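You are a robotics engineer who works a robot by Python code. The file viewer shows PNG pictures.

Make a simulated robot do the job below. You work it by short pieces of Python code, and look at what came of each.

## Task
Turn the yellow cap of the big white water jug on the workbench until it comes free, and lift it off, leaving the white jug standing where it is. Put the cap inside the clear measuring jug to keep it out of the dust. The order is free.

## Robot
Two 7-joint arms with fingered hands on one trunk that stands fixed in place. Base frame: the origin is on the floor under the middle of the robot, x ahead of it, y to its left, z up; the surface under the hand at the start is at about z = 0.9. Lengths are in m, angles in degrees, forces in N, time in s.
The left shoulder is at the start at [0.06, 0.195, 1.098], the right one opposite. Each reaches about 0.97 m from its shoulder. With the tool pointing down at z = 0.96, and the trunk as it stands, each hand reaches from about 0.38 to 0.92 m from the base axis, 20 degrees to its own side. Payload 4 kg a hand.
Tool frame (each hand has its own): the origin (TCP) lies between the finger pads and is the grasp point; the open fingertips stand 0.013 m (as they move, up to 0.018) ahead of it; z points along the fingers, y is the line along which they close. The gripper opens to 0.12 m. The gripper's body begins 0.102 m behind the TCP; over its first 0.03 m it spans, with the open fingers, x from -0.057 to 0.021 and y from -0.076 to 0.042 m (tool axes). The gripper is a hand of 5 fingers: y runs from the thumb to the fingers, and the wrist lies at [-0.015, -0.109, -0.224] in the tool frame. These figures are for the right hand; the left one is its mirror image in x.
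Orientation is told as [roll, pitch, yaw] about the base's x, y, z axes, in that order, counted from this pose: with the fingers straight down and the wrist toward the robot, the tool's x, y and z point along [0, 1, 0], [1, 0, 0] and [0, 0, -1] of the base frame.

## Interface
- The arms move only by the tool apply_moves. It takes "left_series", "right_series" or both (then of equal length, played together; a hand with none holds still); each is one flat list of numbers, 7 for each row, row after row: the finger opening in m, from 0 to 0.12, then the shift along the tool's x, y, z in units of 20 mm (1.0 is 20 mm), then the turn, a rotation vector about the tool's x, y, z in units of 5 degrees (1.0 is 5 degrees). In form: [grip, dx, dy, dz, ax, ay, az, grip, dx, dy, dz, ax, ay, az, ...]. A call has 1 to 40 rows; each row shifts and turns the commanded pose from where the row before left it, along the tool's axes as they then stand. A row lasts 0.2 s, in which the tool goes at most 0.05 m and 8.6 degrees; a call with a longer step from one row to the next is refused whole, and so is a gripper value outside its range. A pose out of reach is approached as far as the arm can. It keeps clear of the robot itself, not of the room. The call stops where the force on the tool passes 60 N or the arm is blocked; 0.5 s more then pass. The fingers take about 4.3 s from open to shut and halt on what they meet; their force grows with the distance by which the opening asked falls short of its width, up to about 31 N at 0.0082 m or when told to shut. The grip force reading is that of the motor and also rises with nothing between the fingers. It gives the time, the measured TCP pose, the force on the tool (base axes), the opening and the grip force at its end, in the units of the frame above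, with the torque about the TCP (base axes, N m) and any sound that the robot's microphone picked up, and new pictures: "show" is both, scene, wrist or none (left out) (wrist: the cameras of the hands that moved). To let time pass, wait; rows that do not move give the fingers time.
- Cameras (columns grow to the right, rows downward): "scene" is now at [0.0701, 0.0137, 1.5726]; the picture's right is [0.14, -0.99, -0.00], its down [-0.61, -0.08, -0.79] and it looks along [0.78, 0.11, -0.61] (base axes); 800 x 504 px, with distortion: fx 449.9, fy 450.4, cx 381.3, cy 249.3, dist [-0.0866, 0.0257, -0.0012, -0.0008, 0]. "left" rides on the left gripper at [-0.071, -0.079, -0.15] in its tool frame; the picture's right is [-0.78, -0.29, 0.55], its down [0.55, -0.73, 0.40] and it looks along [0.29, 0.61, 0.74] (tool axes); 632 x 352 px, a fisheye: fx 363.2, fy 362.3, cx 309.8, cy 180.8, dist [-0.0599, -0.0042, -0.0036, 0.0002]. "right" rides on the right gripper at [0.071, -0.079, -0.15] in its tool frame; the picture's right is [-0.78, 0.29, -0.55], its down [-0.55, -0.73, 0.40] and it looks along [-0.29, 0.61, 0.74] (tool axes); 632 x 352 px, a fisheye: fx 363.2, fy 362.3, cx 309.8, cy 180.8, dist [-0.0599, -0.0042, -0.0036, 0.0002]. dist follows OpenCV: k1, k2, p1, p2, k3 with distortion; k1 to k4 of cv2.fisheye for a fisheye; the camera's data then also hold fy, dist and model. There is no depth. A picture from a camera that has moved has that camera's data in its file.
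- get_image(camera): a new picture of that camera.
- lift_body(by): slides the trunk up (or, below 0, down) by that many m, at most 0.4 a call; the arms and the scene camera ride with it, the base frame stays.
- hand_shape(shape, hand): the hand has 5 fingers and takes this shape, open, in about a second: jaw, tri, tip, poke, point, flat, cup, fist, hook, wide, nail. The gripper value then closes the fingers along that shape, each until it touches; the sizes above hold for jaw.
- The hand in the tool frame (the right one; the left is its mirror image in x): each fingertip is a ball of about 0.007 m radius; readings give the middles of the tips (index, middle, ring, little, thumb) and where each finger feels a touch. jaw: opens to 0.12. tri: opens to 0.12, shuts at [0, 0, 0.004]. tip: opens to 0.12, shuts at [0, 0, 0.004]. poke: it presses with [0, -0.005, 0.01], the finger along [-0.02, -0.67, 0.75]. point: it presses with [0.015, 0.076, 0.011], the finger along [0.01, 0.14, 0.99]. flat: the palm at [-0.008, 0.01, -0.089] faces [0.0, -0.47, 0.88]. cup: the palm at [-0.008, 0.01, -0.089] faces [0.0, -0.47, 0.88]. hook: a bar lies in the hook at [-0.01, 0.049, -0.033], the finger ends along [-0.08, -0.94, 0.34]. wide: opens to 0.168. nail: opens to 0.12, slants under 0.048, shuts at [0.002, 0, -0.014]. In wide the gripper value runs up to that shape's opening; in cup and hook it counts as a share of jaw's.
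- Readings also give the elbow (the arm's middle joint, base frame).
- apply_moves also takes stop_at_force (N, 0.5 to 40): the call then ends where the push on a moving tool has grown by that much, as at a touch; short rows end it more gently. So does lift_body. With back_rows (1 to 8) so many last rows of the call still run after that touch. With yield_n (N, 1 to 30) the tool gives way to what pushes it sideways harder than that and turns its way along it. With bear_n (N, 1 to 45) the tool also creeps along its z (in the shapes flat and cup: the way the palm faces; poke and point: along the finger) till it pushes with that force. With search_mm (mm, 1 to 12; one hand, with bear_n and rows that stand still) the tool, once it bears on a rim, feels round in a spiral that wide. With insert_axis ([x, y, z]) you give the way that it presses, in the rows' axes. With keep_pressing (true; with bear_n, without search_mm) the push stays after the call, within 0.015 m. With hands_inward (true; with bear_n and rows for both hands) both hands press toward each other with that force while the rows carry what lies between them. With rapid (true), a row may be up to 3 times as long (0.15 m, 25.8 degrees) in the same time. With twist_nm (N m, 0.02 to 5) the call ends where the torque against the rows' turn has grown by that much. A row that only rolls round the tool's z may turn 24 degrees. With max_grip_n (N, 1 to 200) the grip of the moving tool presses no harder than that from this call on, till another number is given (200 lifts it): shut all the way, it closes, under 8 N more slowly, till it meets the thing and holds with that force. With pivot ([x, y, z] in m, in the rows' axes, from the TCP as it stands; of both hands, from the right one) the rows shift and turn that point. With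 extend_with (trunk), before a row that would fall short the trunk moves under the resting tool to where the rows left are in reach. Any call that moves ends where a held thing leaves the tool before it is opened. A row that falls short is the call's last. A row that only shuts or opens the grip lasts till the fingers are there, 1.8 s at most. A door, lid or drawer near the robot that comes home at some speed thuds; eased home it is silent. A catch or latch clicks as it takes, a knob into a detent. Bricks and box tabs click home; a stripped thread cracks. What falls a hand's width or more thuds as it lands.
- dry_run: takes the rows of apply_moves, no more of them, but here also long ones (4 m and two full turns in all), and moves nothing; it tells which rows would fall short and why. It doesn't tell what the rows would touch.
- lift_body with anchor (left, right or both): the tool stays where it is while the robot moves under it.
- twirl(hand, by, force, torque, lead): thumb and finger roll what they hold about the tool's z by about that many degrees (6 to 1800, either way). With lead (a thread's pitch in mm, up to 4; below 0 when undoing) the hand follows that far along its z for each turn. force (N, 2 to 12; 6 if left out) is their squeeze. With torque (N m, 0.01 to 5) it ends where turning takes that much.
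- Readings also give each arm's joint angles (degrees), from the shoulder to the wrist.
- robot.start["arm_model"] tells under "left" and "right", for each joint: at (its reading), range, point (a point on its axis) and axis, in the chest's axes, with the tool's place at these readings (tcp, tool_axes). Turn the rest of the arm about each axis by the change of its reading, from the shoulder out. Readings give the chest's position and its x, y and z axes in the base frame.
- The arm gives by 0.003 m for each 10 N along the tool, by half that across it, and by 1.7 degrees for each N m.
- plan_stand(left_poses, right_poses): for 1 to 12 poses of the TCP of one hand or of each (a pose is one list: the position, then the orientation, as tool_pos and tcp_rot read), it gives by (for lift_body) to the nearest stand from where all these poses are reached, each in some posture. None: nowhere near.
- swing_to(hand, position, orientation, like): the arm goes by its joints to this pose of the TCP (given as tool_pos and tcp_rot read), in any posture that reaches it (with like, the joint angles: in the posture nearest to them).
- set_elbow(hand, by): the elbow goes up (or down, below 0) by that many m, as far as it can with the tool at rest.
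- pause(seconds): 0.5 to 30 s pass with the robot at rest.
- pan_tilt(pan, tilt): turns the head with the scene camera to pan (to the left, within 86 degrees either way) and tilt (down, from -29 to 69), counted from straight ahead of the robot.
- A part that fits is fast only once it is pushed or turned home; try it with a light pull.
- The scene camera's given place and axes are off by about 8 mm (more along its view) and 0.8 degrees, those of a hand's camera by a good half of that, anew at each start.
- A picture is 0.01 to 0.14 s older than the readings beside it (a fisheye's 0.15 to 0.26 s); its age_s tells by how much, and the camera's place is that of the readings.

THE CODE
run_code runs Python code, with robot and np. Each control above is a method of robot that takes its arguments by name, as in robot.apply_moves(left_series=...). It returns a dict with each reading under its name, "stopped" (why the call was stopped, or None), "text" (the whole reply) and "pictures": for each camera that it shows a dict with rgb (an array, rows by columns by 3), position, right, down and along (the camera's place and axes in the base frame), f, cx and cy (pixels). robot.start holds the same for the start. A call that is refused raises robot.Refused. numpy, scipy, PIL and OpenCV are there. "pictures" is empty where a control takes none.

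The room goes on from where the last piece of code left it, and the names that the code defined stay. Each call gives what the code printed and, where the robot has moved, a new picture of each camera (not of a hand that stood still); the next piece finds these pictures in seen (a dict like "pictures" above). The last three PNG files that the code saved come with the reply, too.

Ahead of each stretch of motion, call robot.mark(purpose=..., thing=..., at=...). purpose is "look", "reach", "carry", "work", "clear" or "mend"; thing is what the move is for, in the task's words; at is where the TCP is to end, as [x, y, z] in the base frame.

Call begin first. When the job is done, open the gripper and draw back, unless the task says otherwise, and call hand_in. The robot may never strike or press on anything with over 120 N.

Request:
begin()

```text
The code runs in /workdir/runs/start0.
clock: 0.0
left_tool_pos: [0.4495, 0.1918, 1.3563]
left_tcp_rot: [-0.1, 0.1, 0.1]
left_force: [-0.5, 0.4, -0.9]
left_torque: [0.03, -0.01, -0.01]
left_finger_gap: 0.1196
left_gripper_force: 0.1
left_shape: jaw
left_fingertips: [[-0.0056, 0.0667, 0.0053], [0.0104, 0.067, 0.0054], [0.0273, 0.0682, -0.0004], [0.0424, 0.0693, -0.017], [0.0003, -0.0668, 0.0021]]
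left_joint angles: [-22.3, -11.0, 12.9, 95.8, -33.8, 74.4, 31.9]
left_elbow: [0.0262, 0.3216, 1.4278]
right_tool_pos: [0.5384, -0.2475, 1.2843]
right_tcp_rot: [0.1, 0.1, -0.1]
right_force: [0.1, -0.6, 0.5]
right_torque: [-0.01, -0.04, -0.03]
right_finger_gap: 0.1197
right_gripper_force: 0.0
right_shape: jaw
right_fingertips: [[0.0063, 0.0678, 0.0052], [-0.0105, 0.0675, 0.005], [-0.028, 0.0687, 0.001], [-0.0431, 0.0686, -0.0183], [0.0, -0.0672, 0.0018]]
right_joint angles: [-14.4, -3.6, 5.6, 96.3, -32.2, 59.5, 23.0]
right_elbow: [0.0746, -0.3108, 1.4335]
trunk travel left (down, up): [-0.52, 0.07]
chest position: [0.0003, -0.0005, 1.0975]
chest axes: [[1.0, 0.0, -0.0009], [0.0, 1.0, 0.0001], [0.0009, -0.0001, 1.0]]
head pan, tilt: [8.0, 37.7]
at 0 s; pictures: scene, right, left
```

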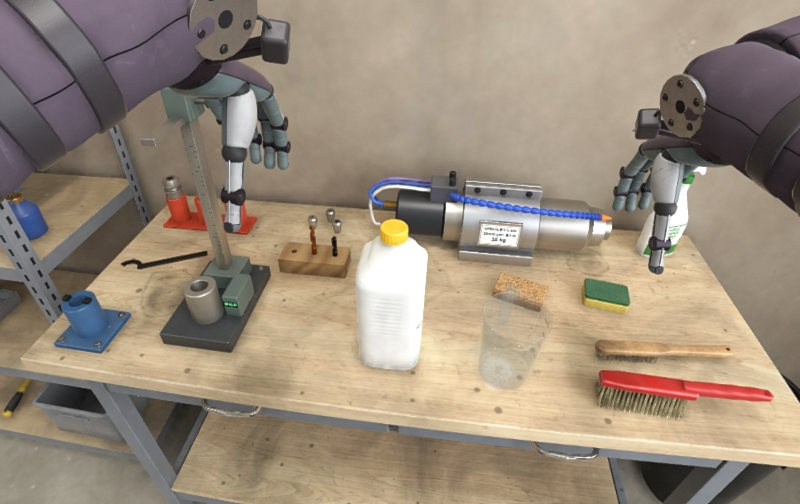

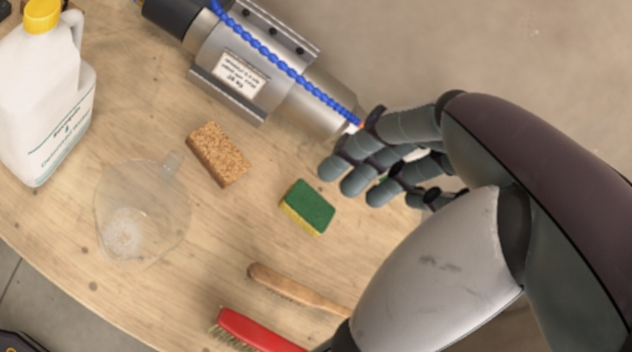

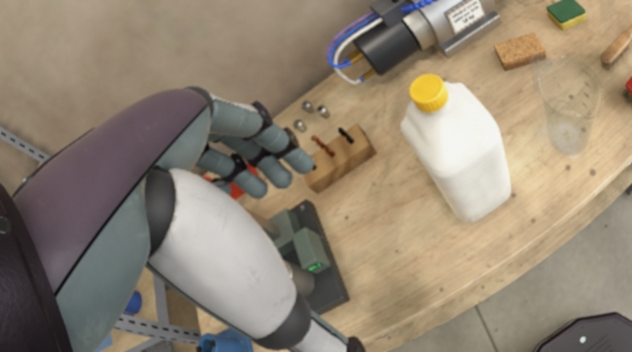

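```python
import cv2, json
from PIL import Image
S=robot.start
print(S.keys())
P0=S['pictures']
for k,p in P0.items():
    print(k,{a:b for a,b in p.items() if a!='rgb'})
print(S['arm_model'])
def crop(p,x0,y0,x1,y1,s,name):
    im=Image.fromarray(np.array(p['rgb']).astype(np.uint8)).crop((x0,y0,x1,y1)).resize(((x1-x0)*s,(y1-y0)*s),Image.BICUBIC)
    a=np.array(im).copy()
    for x in range((x0+19)//20*20,x1,20):
        cv2.line(a,(int((x-x0+.5)*s),0),(int((x-x0+.5)*s),8),(255,0,0),1); cv2.putText(a,str(x),(int((x-x0)*s)-10,20),0,0.4,(255,0,0),1)
    for y in range((y0+19)//20*20,y1,20):
        cv2.line(a,(0,int((y-y0+.5)*s)),(8,int((y-y0+.5)*s)),(255,0,0),1); cv2.putText(a,str(y),(10,int((y-y0+.5)*s)+4),0,0.4,(255,0,0),1)
    Image.fromarray(a).save(name)
crop(P0['scene'],330,200,570,410,5,'a.png')
crop(P0['right'],0,0,220,280,4,'b.png')
crop(P0['left'],380,40,632,240,5,'c.png')
```

```text
dict_keys(['stopped', 'text', 'clock', 'left_tool_pos', 'left_tcp_rot', 'left_force', 'left_torque', 'left_finger_gap', 'left_gripper_force', 'left_shape', 'left_fingertips', 'left_joint angles', 'left_elbow', 'right_tool_pos', 'right_tcp_rot', 'right_force', 'right_torque', 'right_finger_gap', 'right_gripper_force', 'right_shape', 'right_fingertips', 'right_joint angles', 'right_elbow', 'trunk travel left (down, up)', 'chest position', 'chest axes', 'head pan, tilt', 'pictures', 'arm_model'])
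scene {'position': array([0.0701, 0.0137, 1.5726]), 'right': array([ 1.387e-01, -9.903e-01, -2.000e-04]), 'down': array([-0.6066, -0.0848, -0.7905]), 'along': array([ 0.7828,  0.1097, -0.6125]), 'f': 449.9, 'cx': 381.3, 'cy': 249.3, 'fy': 450.4, 'dist': array([-0.0866,  0.0257, -0.0012, -0.0008,  0.    ]), 'model': 'radial', 'age_s': 0.09}
right {'position': array([ 0.4582, -0.1762,  1.4365]), 'right': array([ 0.2918, -0.7854,  0.5459]), 'down': array([-0.7347, -0.5494, -0.3979]), 'along': array([ 0.6125, -0.285 , -0.7373]), 'f': 363.2, 'cx': 309.8, 'cy': 180.8, 'fy': 362.3, 'dist': array([-0.0599, -0.0042, -0.0036,  0.0002]), 'model': 'fisheye', 'age_s': 0.188}
left {'position': array([0.3711, 0.1214, 1.5093]), 'right': array([-0.2901, -0.7853, -0.547 ]), 'down': array([-0.7365,  0.5482, -0.3964]), 'along': array([ 0.6111,  0.2879, -0.7374]), 'f': 363.2, 'cx': 309.8, 'cy': 180.8, 'fy': 362.3, 'dist': array([-0.0599, -0.0042, -0.0036,  0.0002]), 'model': 'fisheye', 'age_s': 0.18}
{'left': {'at': [-22.26, -11.02, 12.87, 95.78, -33.85, 74.42, 31.87], 'range': [[-129.0, 129.0], [-84.0, 118.0], [-147.0, 147.0], [2.0, 147.0], [-164.0, 164.0], [-115.0, 115.0], [-172.0, 172.0]], 'point': [[0.0591, 0.1377, -0.1558], [0.059, 0.1947, 0.0003], [0.0402, 0.2375, 0.0951], [0.0266, 0.3195, 0.3303], [0.1152, 0.2753, 0.3969], [0.3385, 0.2081, 0.4845], [0.3806, 0.2081, 0.4286]], 'axis': [[-0.0009, 0.343, 0.9394], [0.3791, 0.8694, -0.3171], [0.1777, -0.4046, -0.8971], [0.5719, 0.7843, -0.2405], [-0.8147, 0.5086, -0.2785], [0.4214, 0.8492, 0.3182], [-0.6026, 0.0, 0.7981]], 'slides': [False, False, False, False, False, False, False], 'tcp': [0.4473, 0.1931, 0.2609], 'tool_axes': [[0.0, 1.0, 0.0], [1.0, 0.0, 0.0009], [0.0009, 0.0, -1.0]]}, 'right': {'at': [-14.39, -3.59, 5.62, 96.34, -32.16,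 59.49, 23.04], 'range': [[-129.0, 129.0], [-84.0, 118.0], [-147.0, 147.0], [2.0, 147.0], [-164.0, 164.0], [-115.0, 115.0], [-172.0, 172.0]], 'point': [[0.0591, -0.1376, -0.1558], [0.059, -0.1946, 0.0003], [0.0525, -0.2323, 0.0989], [0.0727, -0.309, 0.3354], [0.1805, -0.2829, 0.3793], [0.4265, -0.2615, 0.412], [0.4687, -0.2615, 0.3561]], 'axis': [[0.0009, 0.3428, -0.9394], [-0.2488, 0.9099, 0.3319], [-0.0615, -0.3568, 0.9322], [-0.3423, 0.8848, 0.3161], [0.9386, 0.3372, 0.0725], [-0.3124, 0.9202, -0.2359], [0.6025, -0.0001, -0.7981]], 'slides': [False, False, False, False, False, False, False], 'tcp': [0.5353, -0.2465, 0.1884], 'tool_axes': [[0.0, 1.0, -0.0001], [1.0, 0.0, 0.0009], [0.0009, -0.0001, -1.0]]}}
at 0 s; pictures: a.png, b.png, c.png
```

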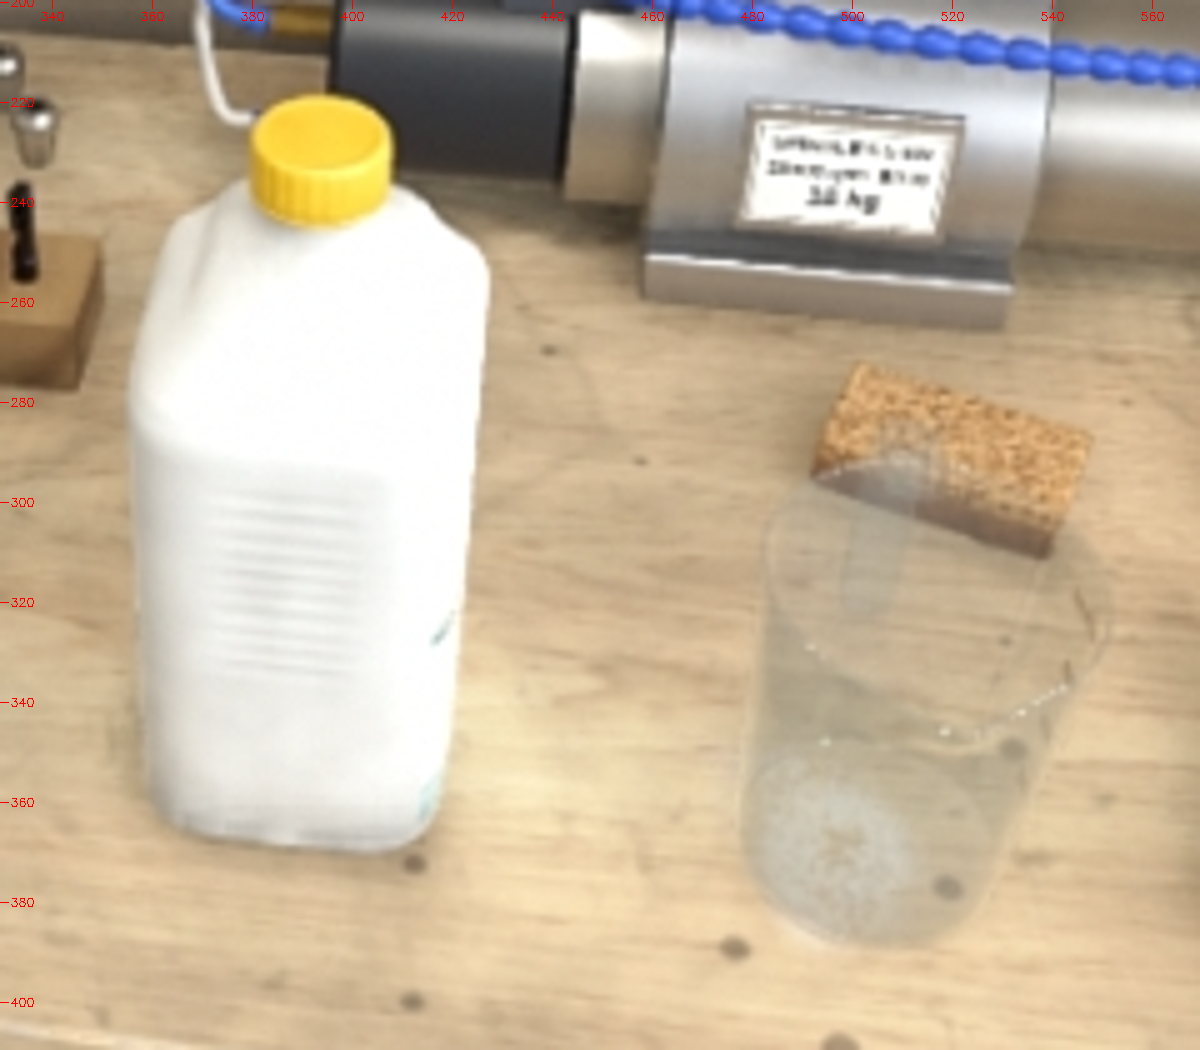

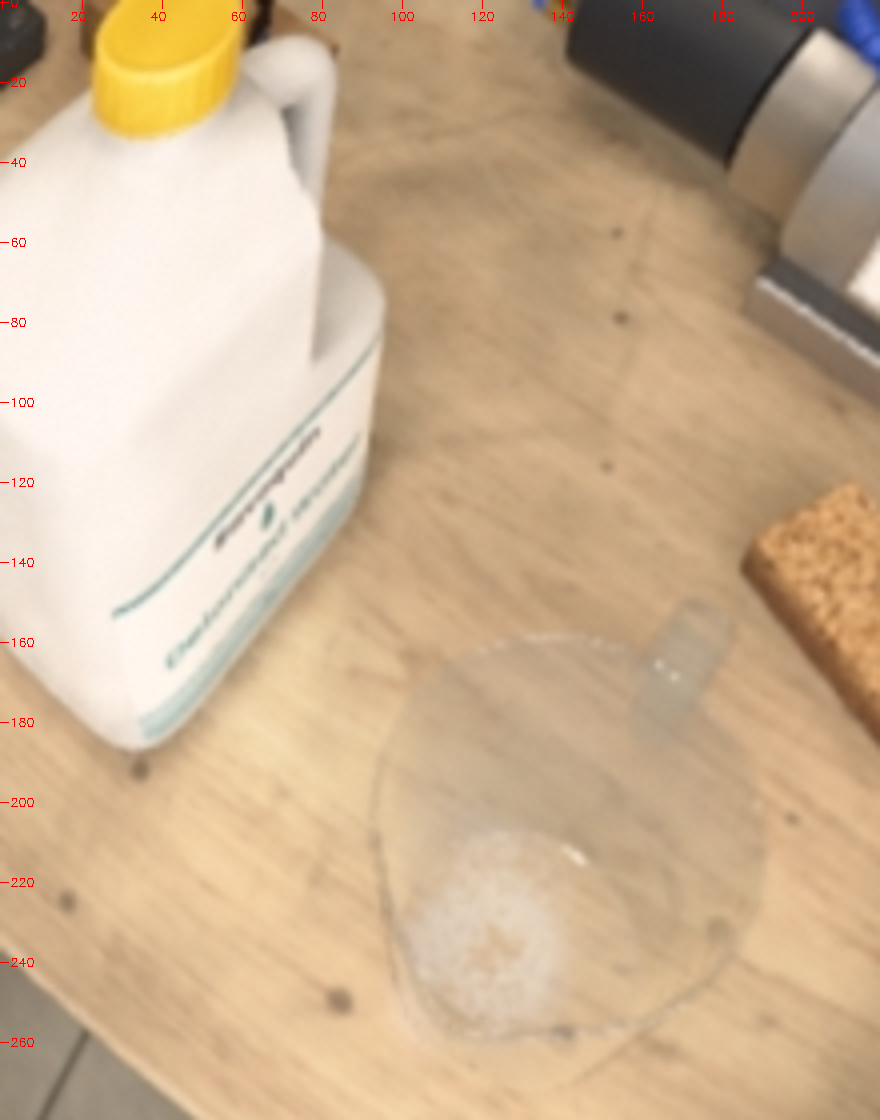

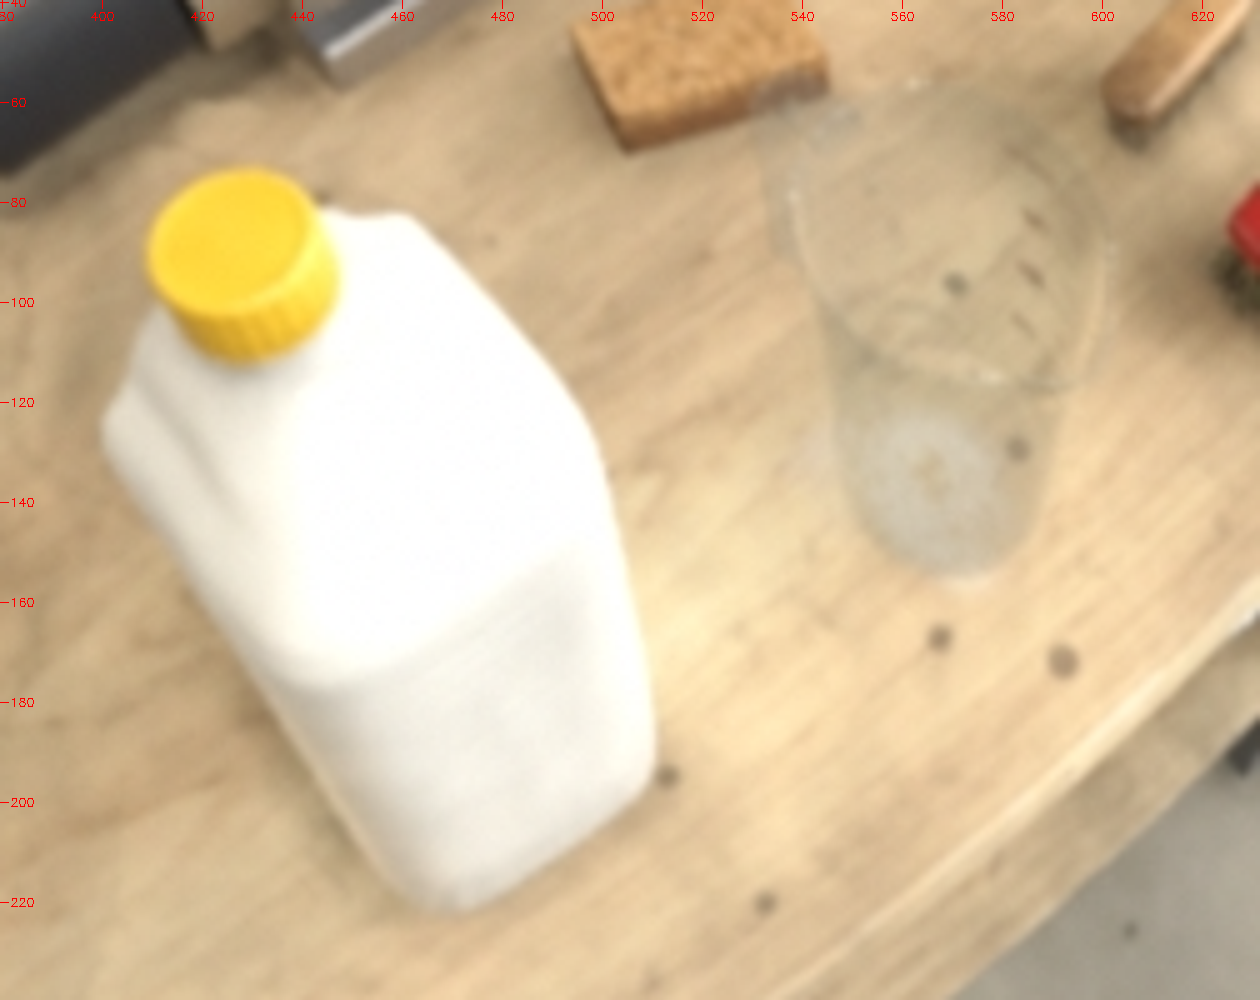

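```python
from scipy.spatial.transform import Rotation as Rot
from scipy.optimize import least_squares
def Kof(p): return np.array([[p['f'],0,p['cx']],[0,p['fy'],p['cy']],[0,0,1.]])
def Rof(p):
    R=np.array([p['right'],p['down'],p['along']]).T
    u,s,v=np.linalg.svd(R); return u@v
def ray(p,uv):
    uv=np.array(uv,float).reshape(1,1,2)
    if p['model']=='fisheye': n=cv2.fisheye.undistortPoints(uv,Kof(p),np.array(p['dist']))[0,0]
    else: n=cv2.undistortPoints(uv,Kof(p),np.array(p['dist']))[0,0]
    d=Rof(p)@np.array([n[0],n[1],1.]); return np.array(p['position']),d/np.linalg.norm(d)
def proj(p,X):
    X=np.atleast_2d(np.array(X,float)); c=(X-p['position'])@Rof(p)
    if p['model']=='fisheye':
        r=np.hypot(c[:,0],c[:,1]); th=np.arctan2(r,c[:,2]); k=p['dist']
        td=th*(1+k[0]*th**2+k[1]*th**4+k[2]*th**6+k[3]*th**8)
        return np.c_[p['f']*td*c[:,0]/r+p['cx'],p['fy']*td*c[:,1]/r+p['cy']]
    return cv2.projectPoints(c,np.zeros(3),np.zeros(3),Kof(p),np.array(p['dist']))[0][:,0]
def tri(obs):
    A=np.zeros((3,3));b=np.zeros(3)
    for p,uv in obs:
        o,d=ray(p,uv);M=np.eye(3)-np.outer(d,d);A+=M;b+=M@o
    X=np.linalg.solve(A,b)
    return X,[np.round(proj(p,X)[0]-uv,1) for p,uv in obs]
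def onz(p,uv,z):
    o,d=ray(p,uv);return o+d*(z-o[2])/d[2]
np.set_printoptions(precision=4,suppress=True)
kn={'A':{'scene':(412.3,372.2),'right':(34.5,191.7),'left':(513,194.6)},
'B':{'scene':(412,399.7),'right':(16.3,225),'left':(532.7,220.2)},
'C':{'scene':(476.5,389.3),'right':(84.3,249.7),'left':(567.3,167.1)},
'E':{'scene':(519,377),'right':(140.5,257.5),'left':(583,129.4)},
'F':{'scene':(532,349.2),'right':(179,231.8),'left':(570.6,96.5)},
'G':{'scene':(439.2,269.5),'right':(154.7,79)},
'H':{'scene':(457.7,291.7),'right':(151.2,116.2),'left':(477.5,87.8)}}
for k,o in kn.items(): print(k,*tri([(P0[c],uv) for c,uv in o.items()]))
print('cap top',*tri([(P0['scene'],(393.7,227)),(P0['left'],(426,88))]))
```

```text
A [0.5786 0.0221 0.9049] [array([ 3.4, -2. ]), array([ 0.7, -1.5]), array([-0.6,  5. ])]
B [0.5179 0.0173 0.9075] [array([ 3.7, -1.3]), array([ 0.5, -2.5]), array([-0.4,  4.8])]
C [ 0.5573 -0.0957  0.9027] [array([ 4.9, -1.4]), array([-0.5, -2.9]), array([-0.6,  4.8])]
E [ 0.597  -0.1755  0.8992] [array([ 5.6, -1.8]), array([-1.4, -1.8]), array([-1.2,  4.2])]
F [ 0.6685 -0.2082  0.8974] [array([ 5.6, -2. ]), array([-1.6, -1.7]), array([-1.1,  4. ])]
G [ 0.911  -0.0081  0.8712] [array([-0.7, -1.1]), array([0. , 1.5])]
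H [ 0.8189 -0.0596  0.8955] [array([ 3.3, -3. ]), array([-0.1,  0.6]), array([-1. ,  4.2])]
cap top [0.6731 0.0711 1.1559] [array([ 4.1, -3. ]), array([-1.4,  6.2])]
at 0 s; pictures: none, as the robot has not moved
```

```python
def corr(p,c):
    q=dict(p);R=Rof(p);R2=R@Rot.from_rotvec(c[3:]).as_matrix()
    q['position']=np.array(p['position'])+R@c[:3];q['right'],q['down'],q['along']=R2.T;return q
names=['scene','left','right']
def ba(kn,free):
    ks=list(kn);fs=list(free)
    def res(x):
        C={n:x[6*i:6*i+6] for i,n in enumerate(names)};Q={n:corr(P0[n],C[n]) for n in names}
        z=x[18];r=[(z-0.9)/0.01]
        for n in names:
            s=1 if n=='scene' else .6
            r+=list(C[n][:3]/(0.005*s))+list(C[n][3:]/np.radians(.5*s))
        for i,k in enumerate(ks):
            X=[x[19+2*i],x[20+2*i],z]
            for c,uv in kn[k].items(): r+=list((proj(Q[c],X)[0]-uv)/.5)
        o=19+2*len(ks)
        for i,k in enumerate(fs):
            for c,uv in free[k].items(): r+=list((proj(Q[c],x[o+3*i:o+3*i+3])[0]-uv)/.7)
        return np.array(r)
    x0=np.r_[np.zeros(18),.9,np.concatenate([tri([(P0[c],uv) for c,uv in kn[k].items()])[0][:2] for k in ks]),np.concatenate([tri([(P0[c],uv) for c,uv in free[k].items()])[0] for k in fs])]
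    s=least_squares(res,x0,x_scale=0.01);return s
s=ba(kn,{'cap':{'scene':(393.7,227),'left':(426,88)}})
print(s.cost,s.x[:18].reshape(3,6),s.x[18],s.x[19:-3].reshape(-1,2),s.x[-3:])
C={n:s.x[6*i:6*i+6] for i,n in enumerate(names)};Q={n:corr(P0[n],C[n]) for n in names}
ZT=s.x[18]
def top(p,z,x0=.4,x1=1.15,y0=-.55,y1=.55,r=.001):
    xs=np.arange(x1,x0,-r);ys=np.arange(y1,y0,-r);Y,X=np.meshgrid(ys,xs)
    uv=proj(p,np.c_[X.ravel(),Y.ravel(),np.full(X.size,z)]).reshape(*X.shape,2).astype(np.float32)
    return cv2.remap(np.array(p['rgb']).astype(np.uint8),uv[...,0],uv[...,1],cv2.INTER_CUBIC)
for n,f in zip(names,'abc'): Image.fromarray(top(Q[n],ZT)).save(f+'.png')
```

```text
13.824196008174923 [[ 0.0045 -0.0039 -0.01    0.0113  0.0078 -0.0071]
 [ 0.0008  0.0014 -0.001  -0.0002  0.0036 -0.0031]
 [-0.0032 -0.0018  0.0052 -0.001   0.0016  0.0055]] 0.9205225018293778 [[ 0.5771  0.0162]
 [ 0.5185  0.0117]
 [ 0.5552 -0.099 ]
 [ 0.5927 -0.1762]
 [ 0.661  -0.2076]
 [ 0.876  -0.0211]
 [ 0.8055 -0.0638]] [0.6611 0.0661 1.1745]
at 0 s; pictures: a.png, b.png, c.png
```

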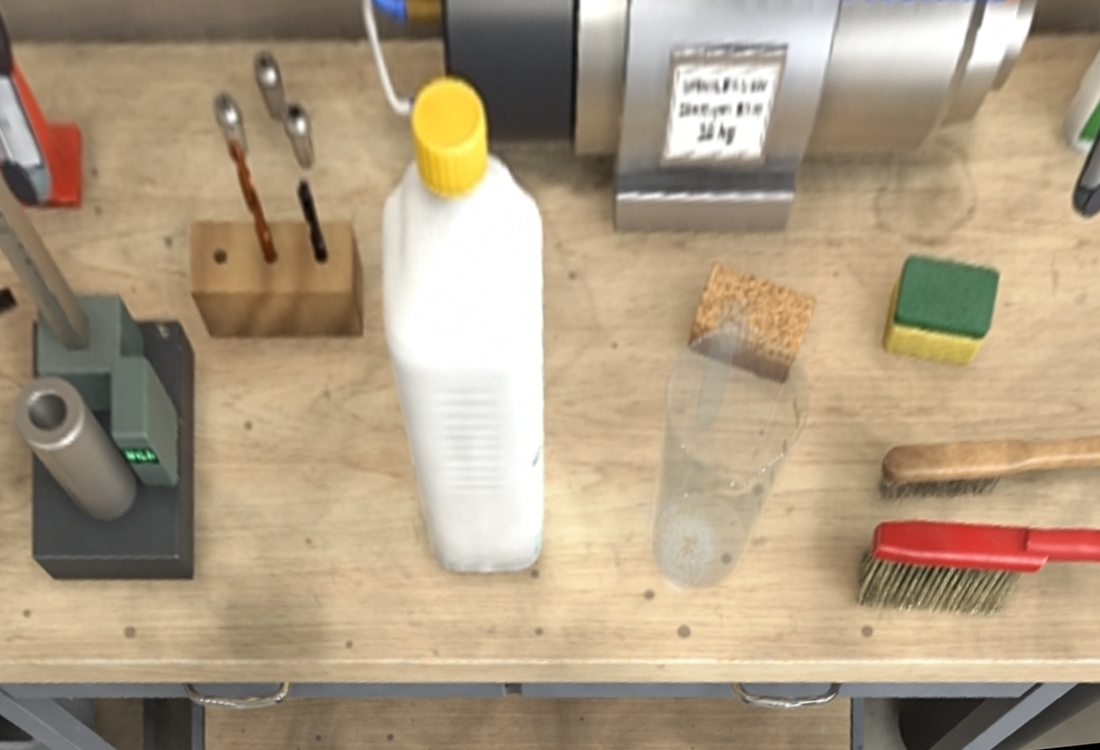

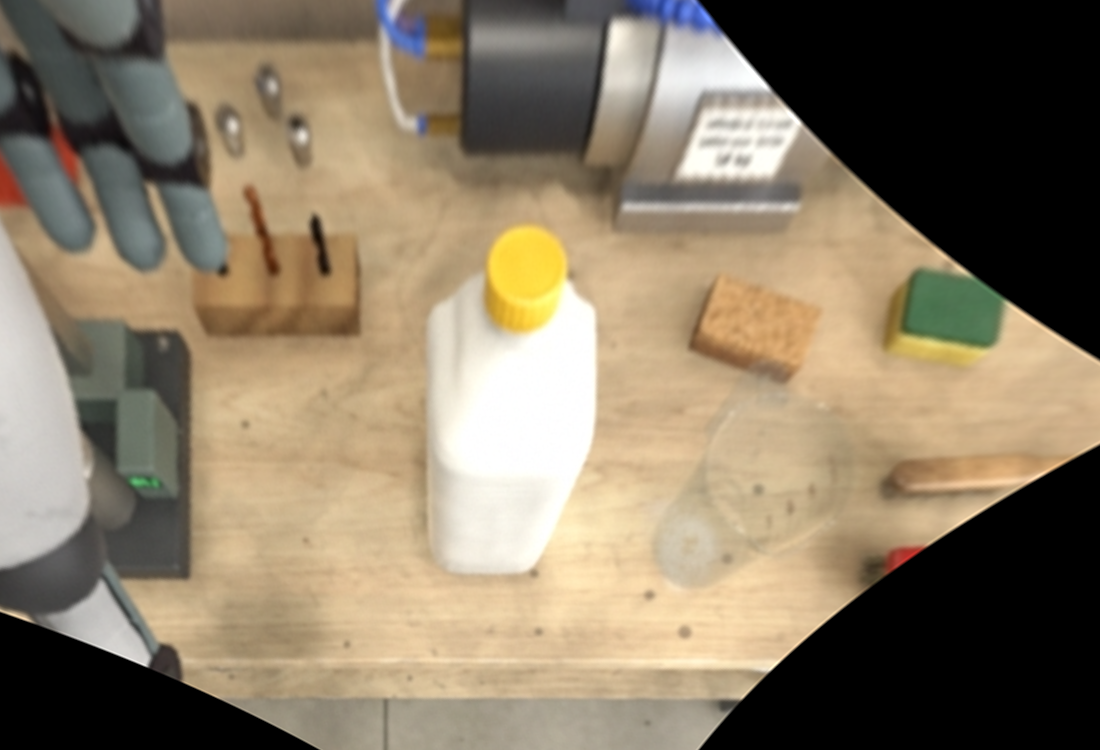

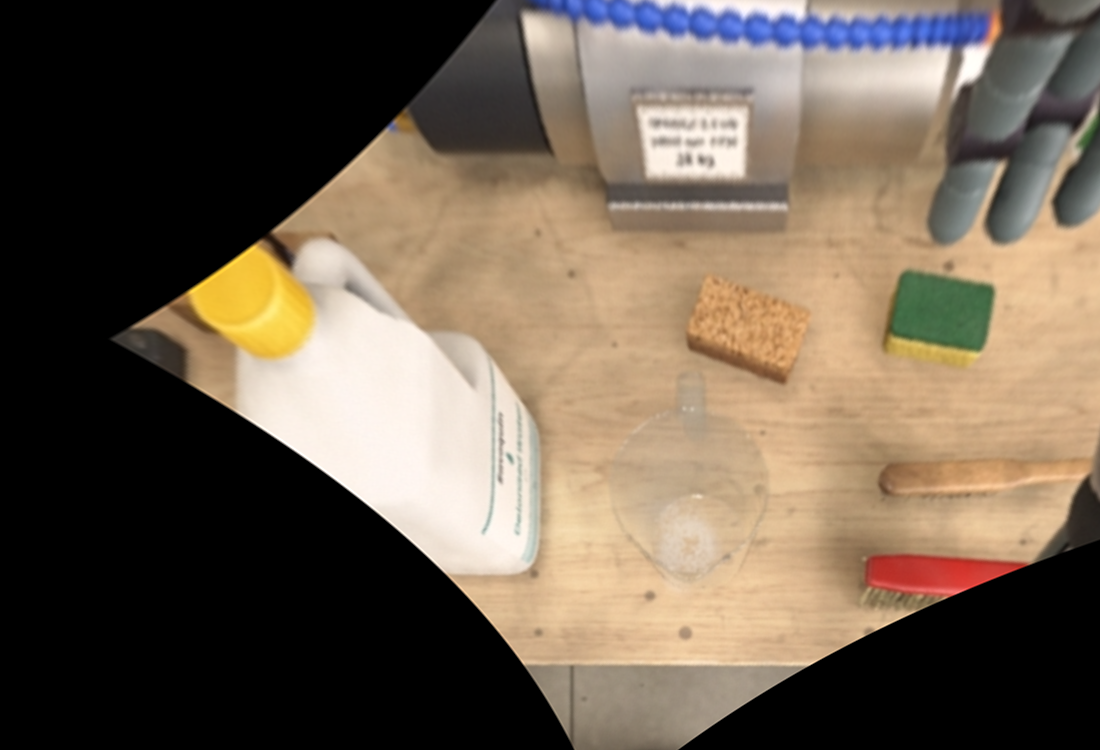

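```python
R0=np.array([[0,1,0],[1,0,0],[0,0,-1.]]).T
def Rtool(rpy): return Rot.from_euler('xyz',rpy,degrees=True).as_matrix()@R0
def rpy_of(R): return Rot.from_matrix(R@R0.T).as_euler('xyz',degrees=True)
def tips(st,h): return np.array(st[h+'_tool_pos'])+np.array(st[h+'_fingertips'])@Rtool(st[h+'_tcp_rot']).T
def cropm(p,x0,y0,x1,y1,s,name,pts=None,lines=None):
    crop(p,x0,y0,x1,y1,s,name);a=np.array(Image.open(name)).copy()
    if pts is not None:
        for P_,col in pts:
            for u,v in P_: cv2.circle(a,(int((u-x0+.5)*s),int((v-y0+.5)*s)),2,col,-1)
    if lines is not None:
        for L,col in lines:
            cv2.polylines(a,[((np.array(L)-[x0,y0]+.5)*s).astype(np.int32)],False,col,1,cv2.LINE_AA)
    Image.fromarray(a).save(name);return a
T=np.r_[tips(S,'left'),tips(S,'right')]
def mk(n): return [(proj(P0[n],T),(255,0,0)),(proj(Q[n],T),(0,255,0))]
a=cropm(P0['scene'],200,110,320,250,5,'a.png',mk('scene'));b=cropm(P0['scene'],590,150,710,290,5,'a.png',mk('scene'))
Image.fromarray(np.hstack([a,b])).save('a.png')
a=cropm(P0['left'],200,100,330,220,5,'b.png',mk('left'));b=cropm(P0['right'],305,100,435,220,5,'b.png',mk('right'))
Image.fromarray(np.hstack([a,b])).save('b.png')
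```

```text
at 0 s; pictures: a.png, b.png
```

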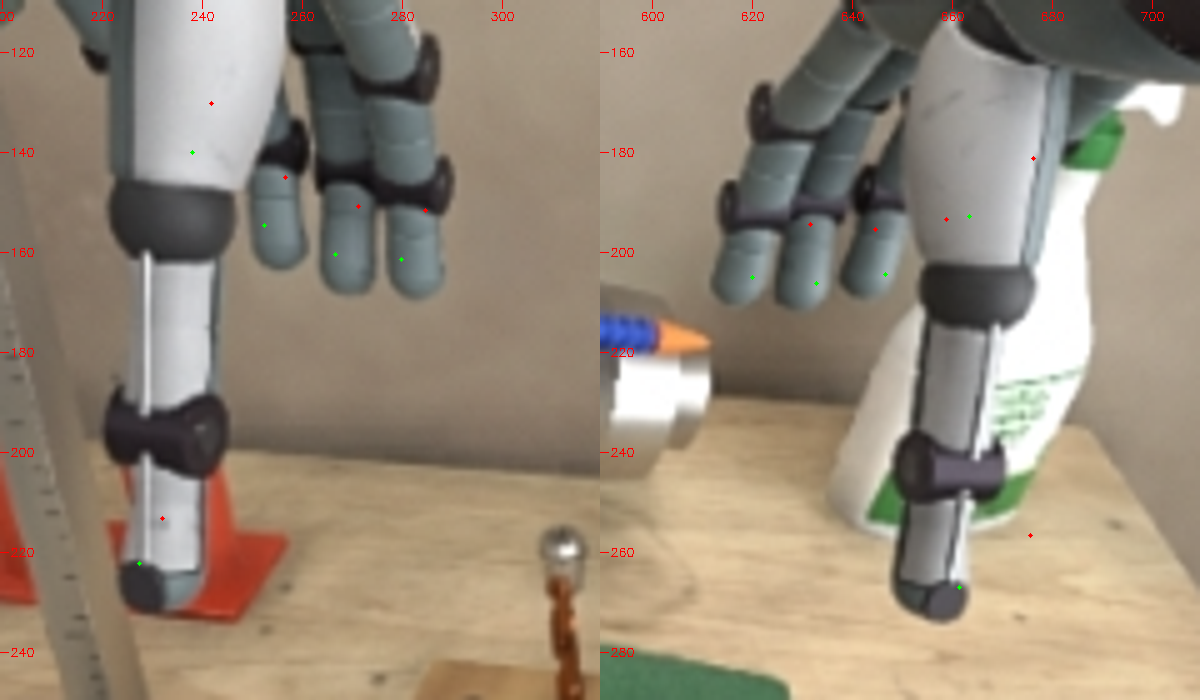

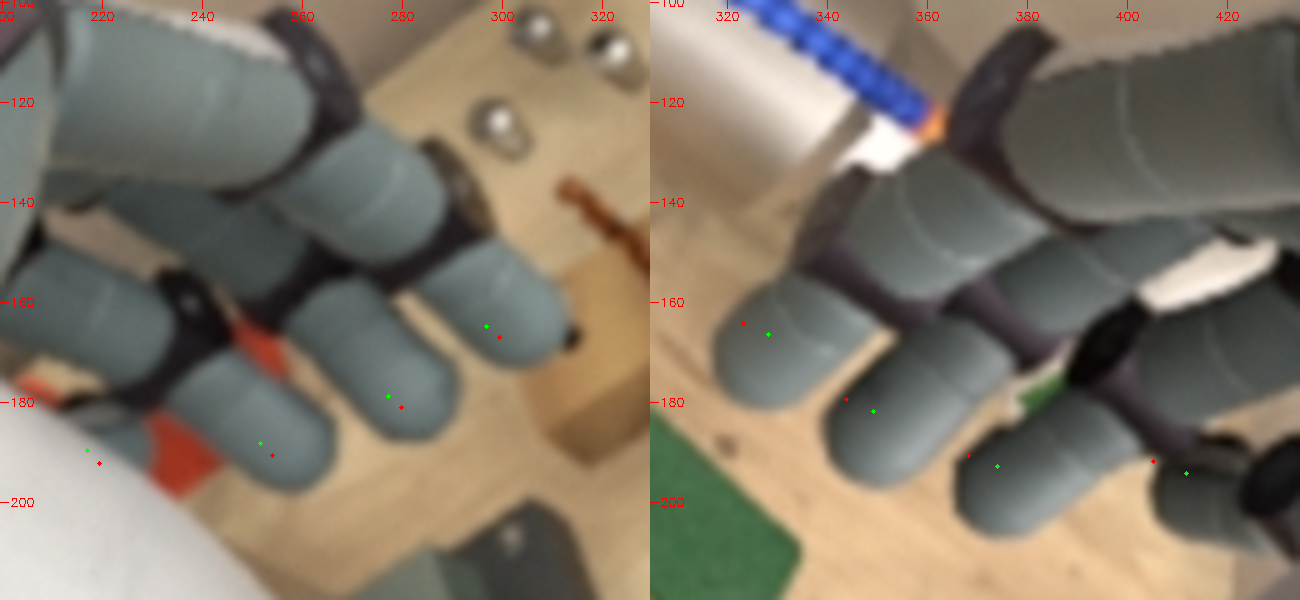

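```python
tn=np.array([[0.006,0.067,0.005],[-0.0107,0.0672,0.005],[-0.0274,0.0683,0],[-0.043,0.069,-0.018],[0,-0.067,0.0015]])
TL=np.array(S['left_tool_pos'])+(tn*[-1,1,1])@Rtool(S['left_tcp_rot']).T
TR=np.array(S['right_tool_pos'])+tn@Rtool(S['right_tcp_rot']).T
known=[('scene',TL[0],(282.8,163.5)),('scene',TL[1],(269,162.8)),('scene',TL[2],(255.3,157.8)),('scene',TL[4],(231.8,224.5)),
('scene',TR[0],(617,205)),('scene',TR[1],(629.8,206.3)),('scene',TR[2],(643,204)),('scene',TR[4],(655.3,266.5)),
('left',TL[0],(303,162.3)),('left',TL[1],(281.3,177.3)),('left',TL[2],(256.5,187.5)),
('right',TR[0],(328,170.7)),('right',TR[1],(350,186.5)),('right',TR[2],(375.5,196.7))]
tv={n:cv2.cvtColor(top(Q[n],ZT),cv2.COLOR_RGB2GRAY).astype(np.float32) for n in names}
kn2={}
def darkc(n,u,v,w=6):
    g=cv2.GaussianBlur(tv[n],(0,0),2.5)-cv2.GaussianBlur(tv[n],(0,0),7)
    s_=g[v-w:v+w+1,u-w:u+w+1];j,i=np.unravel_index(s_.argmin(),s_.shape);u2,v2=u-w+i,v-w+j
    du=(g[v2,u2-1]-g[v2,u2+1])/(2*(g[v2,u2-1]+g[v2,u2+1]-2*g[v2,u2]));dv=(g[v2-1,u2]-g[v2+1,u2])/(2*(g[v2-1,u2]+g[v2+1,u2]-2*g[v2,u2]))
    return proj(Q[n],[1.15-(v2+dv)*.001,.55-(u2+du)*.001,ZT])[0]
L=[((538,632),names),((649,595),names),((684,632),names),((571,274),['scene','right']),((614,345),['scene','right']),((247,425),['scene','left']),((348,645),['scene','left']),((759,489),['scene','left']),((727,558),['scene','left'])]
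for i,((u,v),ns) in enumerate(L): kn2[i]={n:darkc(n,u,v) for n in ns}
kn2['A']=kn['A']
def tvp(n,u,v): return proj(Q[n],[1.15-v*.001,.55-u*.001,ZT])[0]
kn2['cork']={'scene':tvp('scene',784,381),'left':tvp('left',785,381),'right':tvp('right',785,382)}
kn2['sp']={'scene':tvp('scene',616,230),'left':tvp('left',615,231),'right':tvp('right',613,230)}
kn2['sp2']={'scene':tvp('scene',785,230),'right':tvp('right',785,229)}
kn2['blk']={'scene':tvp('scene',210,337),'left':tvp('left',206,335)}
def ba2(kn,free):
    ks=list(kn);fs=list(free)
    def res(x):
        C={n:x[6*i:6*i+6] for i,n in enumerate(names)};Q={n:corr(P0[n],C[n]) for n in names}
        z=x[18];r=[(z-0.9)/0.03]
        for n in names:
            s=1 if n=='scene' else .6
            r+=list(C[n][:3]/(np.array([.006,.006,.01])*s))+list(C[n][3:]/np.radians(.6*s))
        for c,X,uv in known: r+=list((proj(Q[c],X)[0]-uv)/(1. if c=='scene' else 1.8))
        for i,k in enumerate(ks):
            X=[x[19+2*i],x[20+2*i],z]
            for c,uv in kn[k].items(): r+=list((proj(Q[c],X)[0]-uv)/(.4 if isinstance(k,int) else .8))
        o=19+2*len(ks)
        for i,k in enumerate(fs):
            for c,uv in free[k].items(): r+=list((proj(Q[c],x[o+3*i:o+3*i+3])[0]-uv)/.7)
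        return np.array(r)
    x0=np.r_[np.zeros(18),.9,np.concatenate([tri([(P0[c],uv) for c,uv in kn[k].items()])[0][:2] for k in ks]),np.concatenate([tri([(P0[c],uv) for c,uv in free[k].items()])[0] for k in fs])]
    return least_squares(res,x0,x_scale=0.01)
s=ba2(kn2,{'cap':{'scene':(393.7,226.7),'left':(425.7,87.7)}})
print(s.cost,s.x[:18].reshape(3,6),s.x[18],s.x[-3:]); print(np.sqrt(np.diag(np.linalg.inv(s.jac.T@s.jac)))[[18,-3,-2,-1]])
print(np.round(s.fun,1))
C={n:s.x[6*i:6*i+6] for i,n in enumerate(names)};Q={n:corr(P0[n],C[n]) for n in names};ZT=s.x[18];CAP=s.x[-3:].copy()
```

```text
9.748530411257061 [[ 0.0077 -0.0061 -0.0223  0.008   0.0007 -0.0039]
 [-0.0018  0.0015 -0.0015 -0.003   0.0017 -0.002 ]
 [-0.0032 -0.0043  0.0095 -0.0031  0.0028  0.0005]] 0.9077591452903957 [0.6653 0.0686 1.1721]
[0.0055 0.0045 0.001  0.0041]
[ 0.3  1.3 -1.  -2.2  0.8  0.1 -0.4 -0.5  0.4 -0.3 -0.5  0.3 -0.3 -0.9
 -1.2  1.6 -0.5  0.4  0.1 -0.2  0.4  0.2  0.2  0.2  0.2 -0.1 -0.4  0.2
  0.4 -0.2  0.1 -0.  -0.1  0.7 -0.5 -0.6  0.3  0.1  0.   0.1 -0.2  0.2
  0.1 -0.3 -0.4 -0.3 -0.3 -0.1 -0.  -0.1  0.   0.1  0.1  0.1 -0.  -0.
 -0.1 -0.2 -0.   0.3  0.  -0.   0.2 -0.1 -0.2  0.1  0.  -0.1 -0.1  0.1
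 -0.1 -0.1 -0.   0.   0.  -0.   0.  -0.3 -0.2  0.3 -0.1 -0.2  0.   0.2
 -0.2 -0.  -0.   0.  -0.   0.1 -0.2  0.1  0.1 -0.1  0.2  0.1  0.  -0.1
  0.2  0.1 -0.  -0.6  0.4 -0.4  0.2  0.7  0.4 -0.2 -0.3  0.   0.3 -0.1
 -0.1  0.2 -0.  -0.2  0.1  0.  -0.1]
at 0 s; pictures: none, as the robot has not moved
```

```python
def circ(c,r,z,n=60):
    t=np.linspace(0,2*np.pi,n);return np.c_[c[0]+r*np.cos(t),c[1]+r*np.sin(t),np.full(n,z)]
def ymask(p):
    h=cv2.cvtColor(cv2.resize(np.array(p['rgb']).astype(np.uint8),None,fx=4,fy=4,interpolation=cv2.INTER_CUBIC),cv2.COLOR_RGB2HSV)
    return ((h[...,0]>17)&(h[...,0]<32)&(h[...,1]>135)&(h[...,2]>130)).astype(np.uint8)
def capcont(p,X):
    m=ymask(p);n,lab=cv2.connectedComponents(m);u,v=proj(p,X)[0]
    l=lab[int(v*4+2),int(u*4+2)];c=max(cv2.findContours((lab==l).astype(np.uint8),cv2.RETR_EXTERNAL,cv2.CHAIN_APPROX_NONE)[0],key=len)[:,0]
    c=(c+.5)/4-.5;return c[(c[:,1]>1)][::5]
conts={n:capcont(Q[n],CAP-[0,0,.005]) for n in names}
def sil(p,c,x):
    pts=proj(p,np.r_[circ(x[:2],x[3],x[2]),circ(x[:2],x[3],x[2]-x[4])]);h=cv2.convexHull(pts.astype(np.float32))
    return [cv2.pointPolygonTest(h,(float(u),float(v)),True) for u,v in c]
f=least_squares(lambda x:np.concatenate([sil(Q[n],conts[n],x) for n in names]),np.r_[CAP,.022,.022],diff_step=1e-3,loss='soft_l1');print(f.x,np.std(f.fun))
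cp=f.x
# jug base
print('base',onz(Q['scene'],(385,368.5),ZT),onz(Q['left'],(488,213),ZT),onz(Q['right'],(66,158),ZT),onz(Q['right'],(15,174),ZT),onz(Q['right'],(89,128),ZT))
def rr(c,a,b,r,z):
    o=[]
    for sx,sy,t0 in [(1,1,0),(-1,1,90),(-1,-1,180),(1,-1,270)]:
        for t in np.radians(np.linspace(t0,t0+90,8)): o.append([c[0]+sx*(a-r)+r*np.cos(t),c[1]+sy*(b-r)+r*np.sin(t),z])
    return np.array(o+o[:1])
def lines(p):
    Ls=[(proj(p,circ(cp,cp[3],cp[2])),(255,0,0)),(proj(p,circ(cp,cp[3],cp[2]-cp[4])),(255,0,0))]
    for z in [ZT+.005,ZT+.11,ZT+.175]: Ls.append((proj(p,rr(cp,.083,.055,.02,z)),(0,0,255)))
    Ls.append((proj(p,circ(MJ,.04,ZT)),(0,160,0)));Ls.append((proj(p,circ(MJ,.055,ZT+.15)),(0,160,0)))
    return Ls
MJ=np.array([.612,-.146])
cropm(P0['scene'],330,200,570,410,5,'a.png',lines=lines(Q['scene']))
cropm(P0['right'],0,0,220,280,4,'b.png',lines=lines(Q['right']))
cropm(P0['left'],380,40,632,240,5,'c.png',lines=lines(Q['left']));
```

```text
[0.6653 0.0692 1.1733 0.0226 0.0199] 1.1662791357466158
base [0.5829 0.0694 0.9078] [0.581  0.0742 0.9078] [0.6584 0.0083 0.9078] [0.5818 0.0661 0.9078] [0.7251 0.0104 0.9078]
at 0 s; pictures: a.png, b.png, c.png
```

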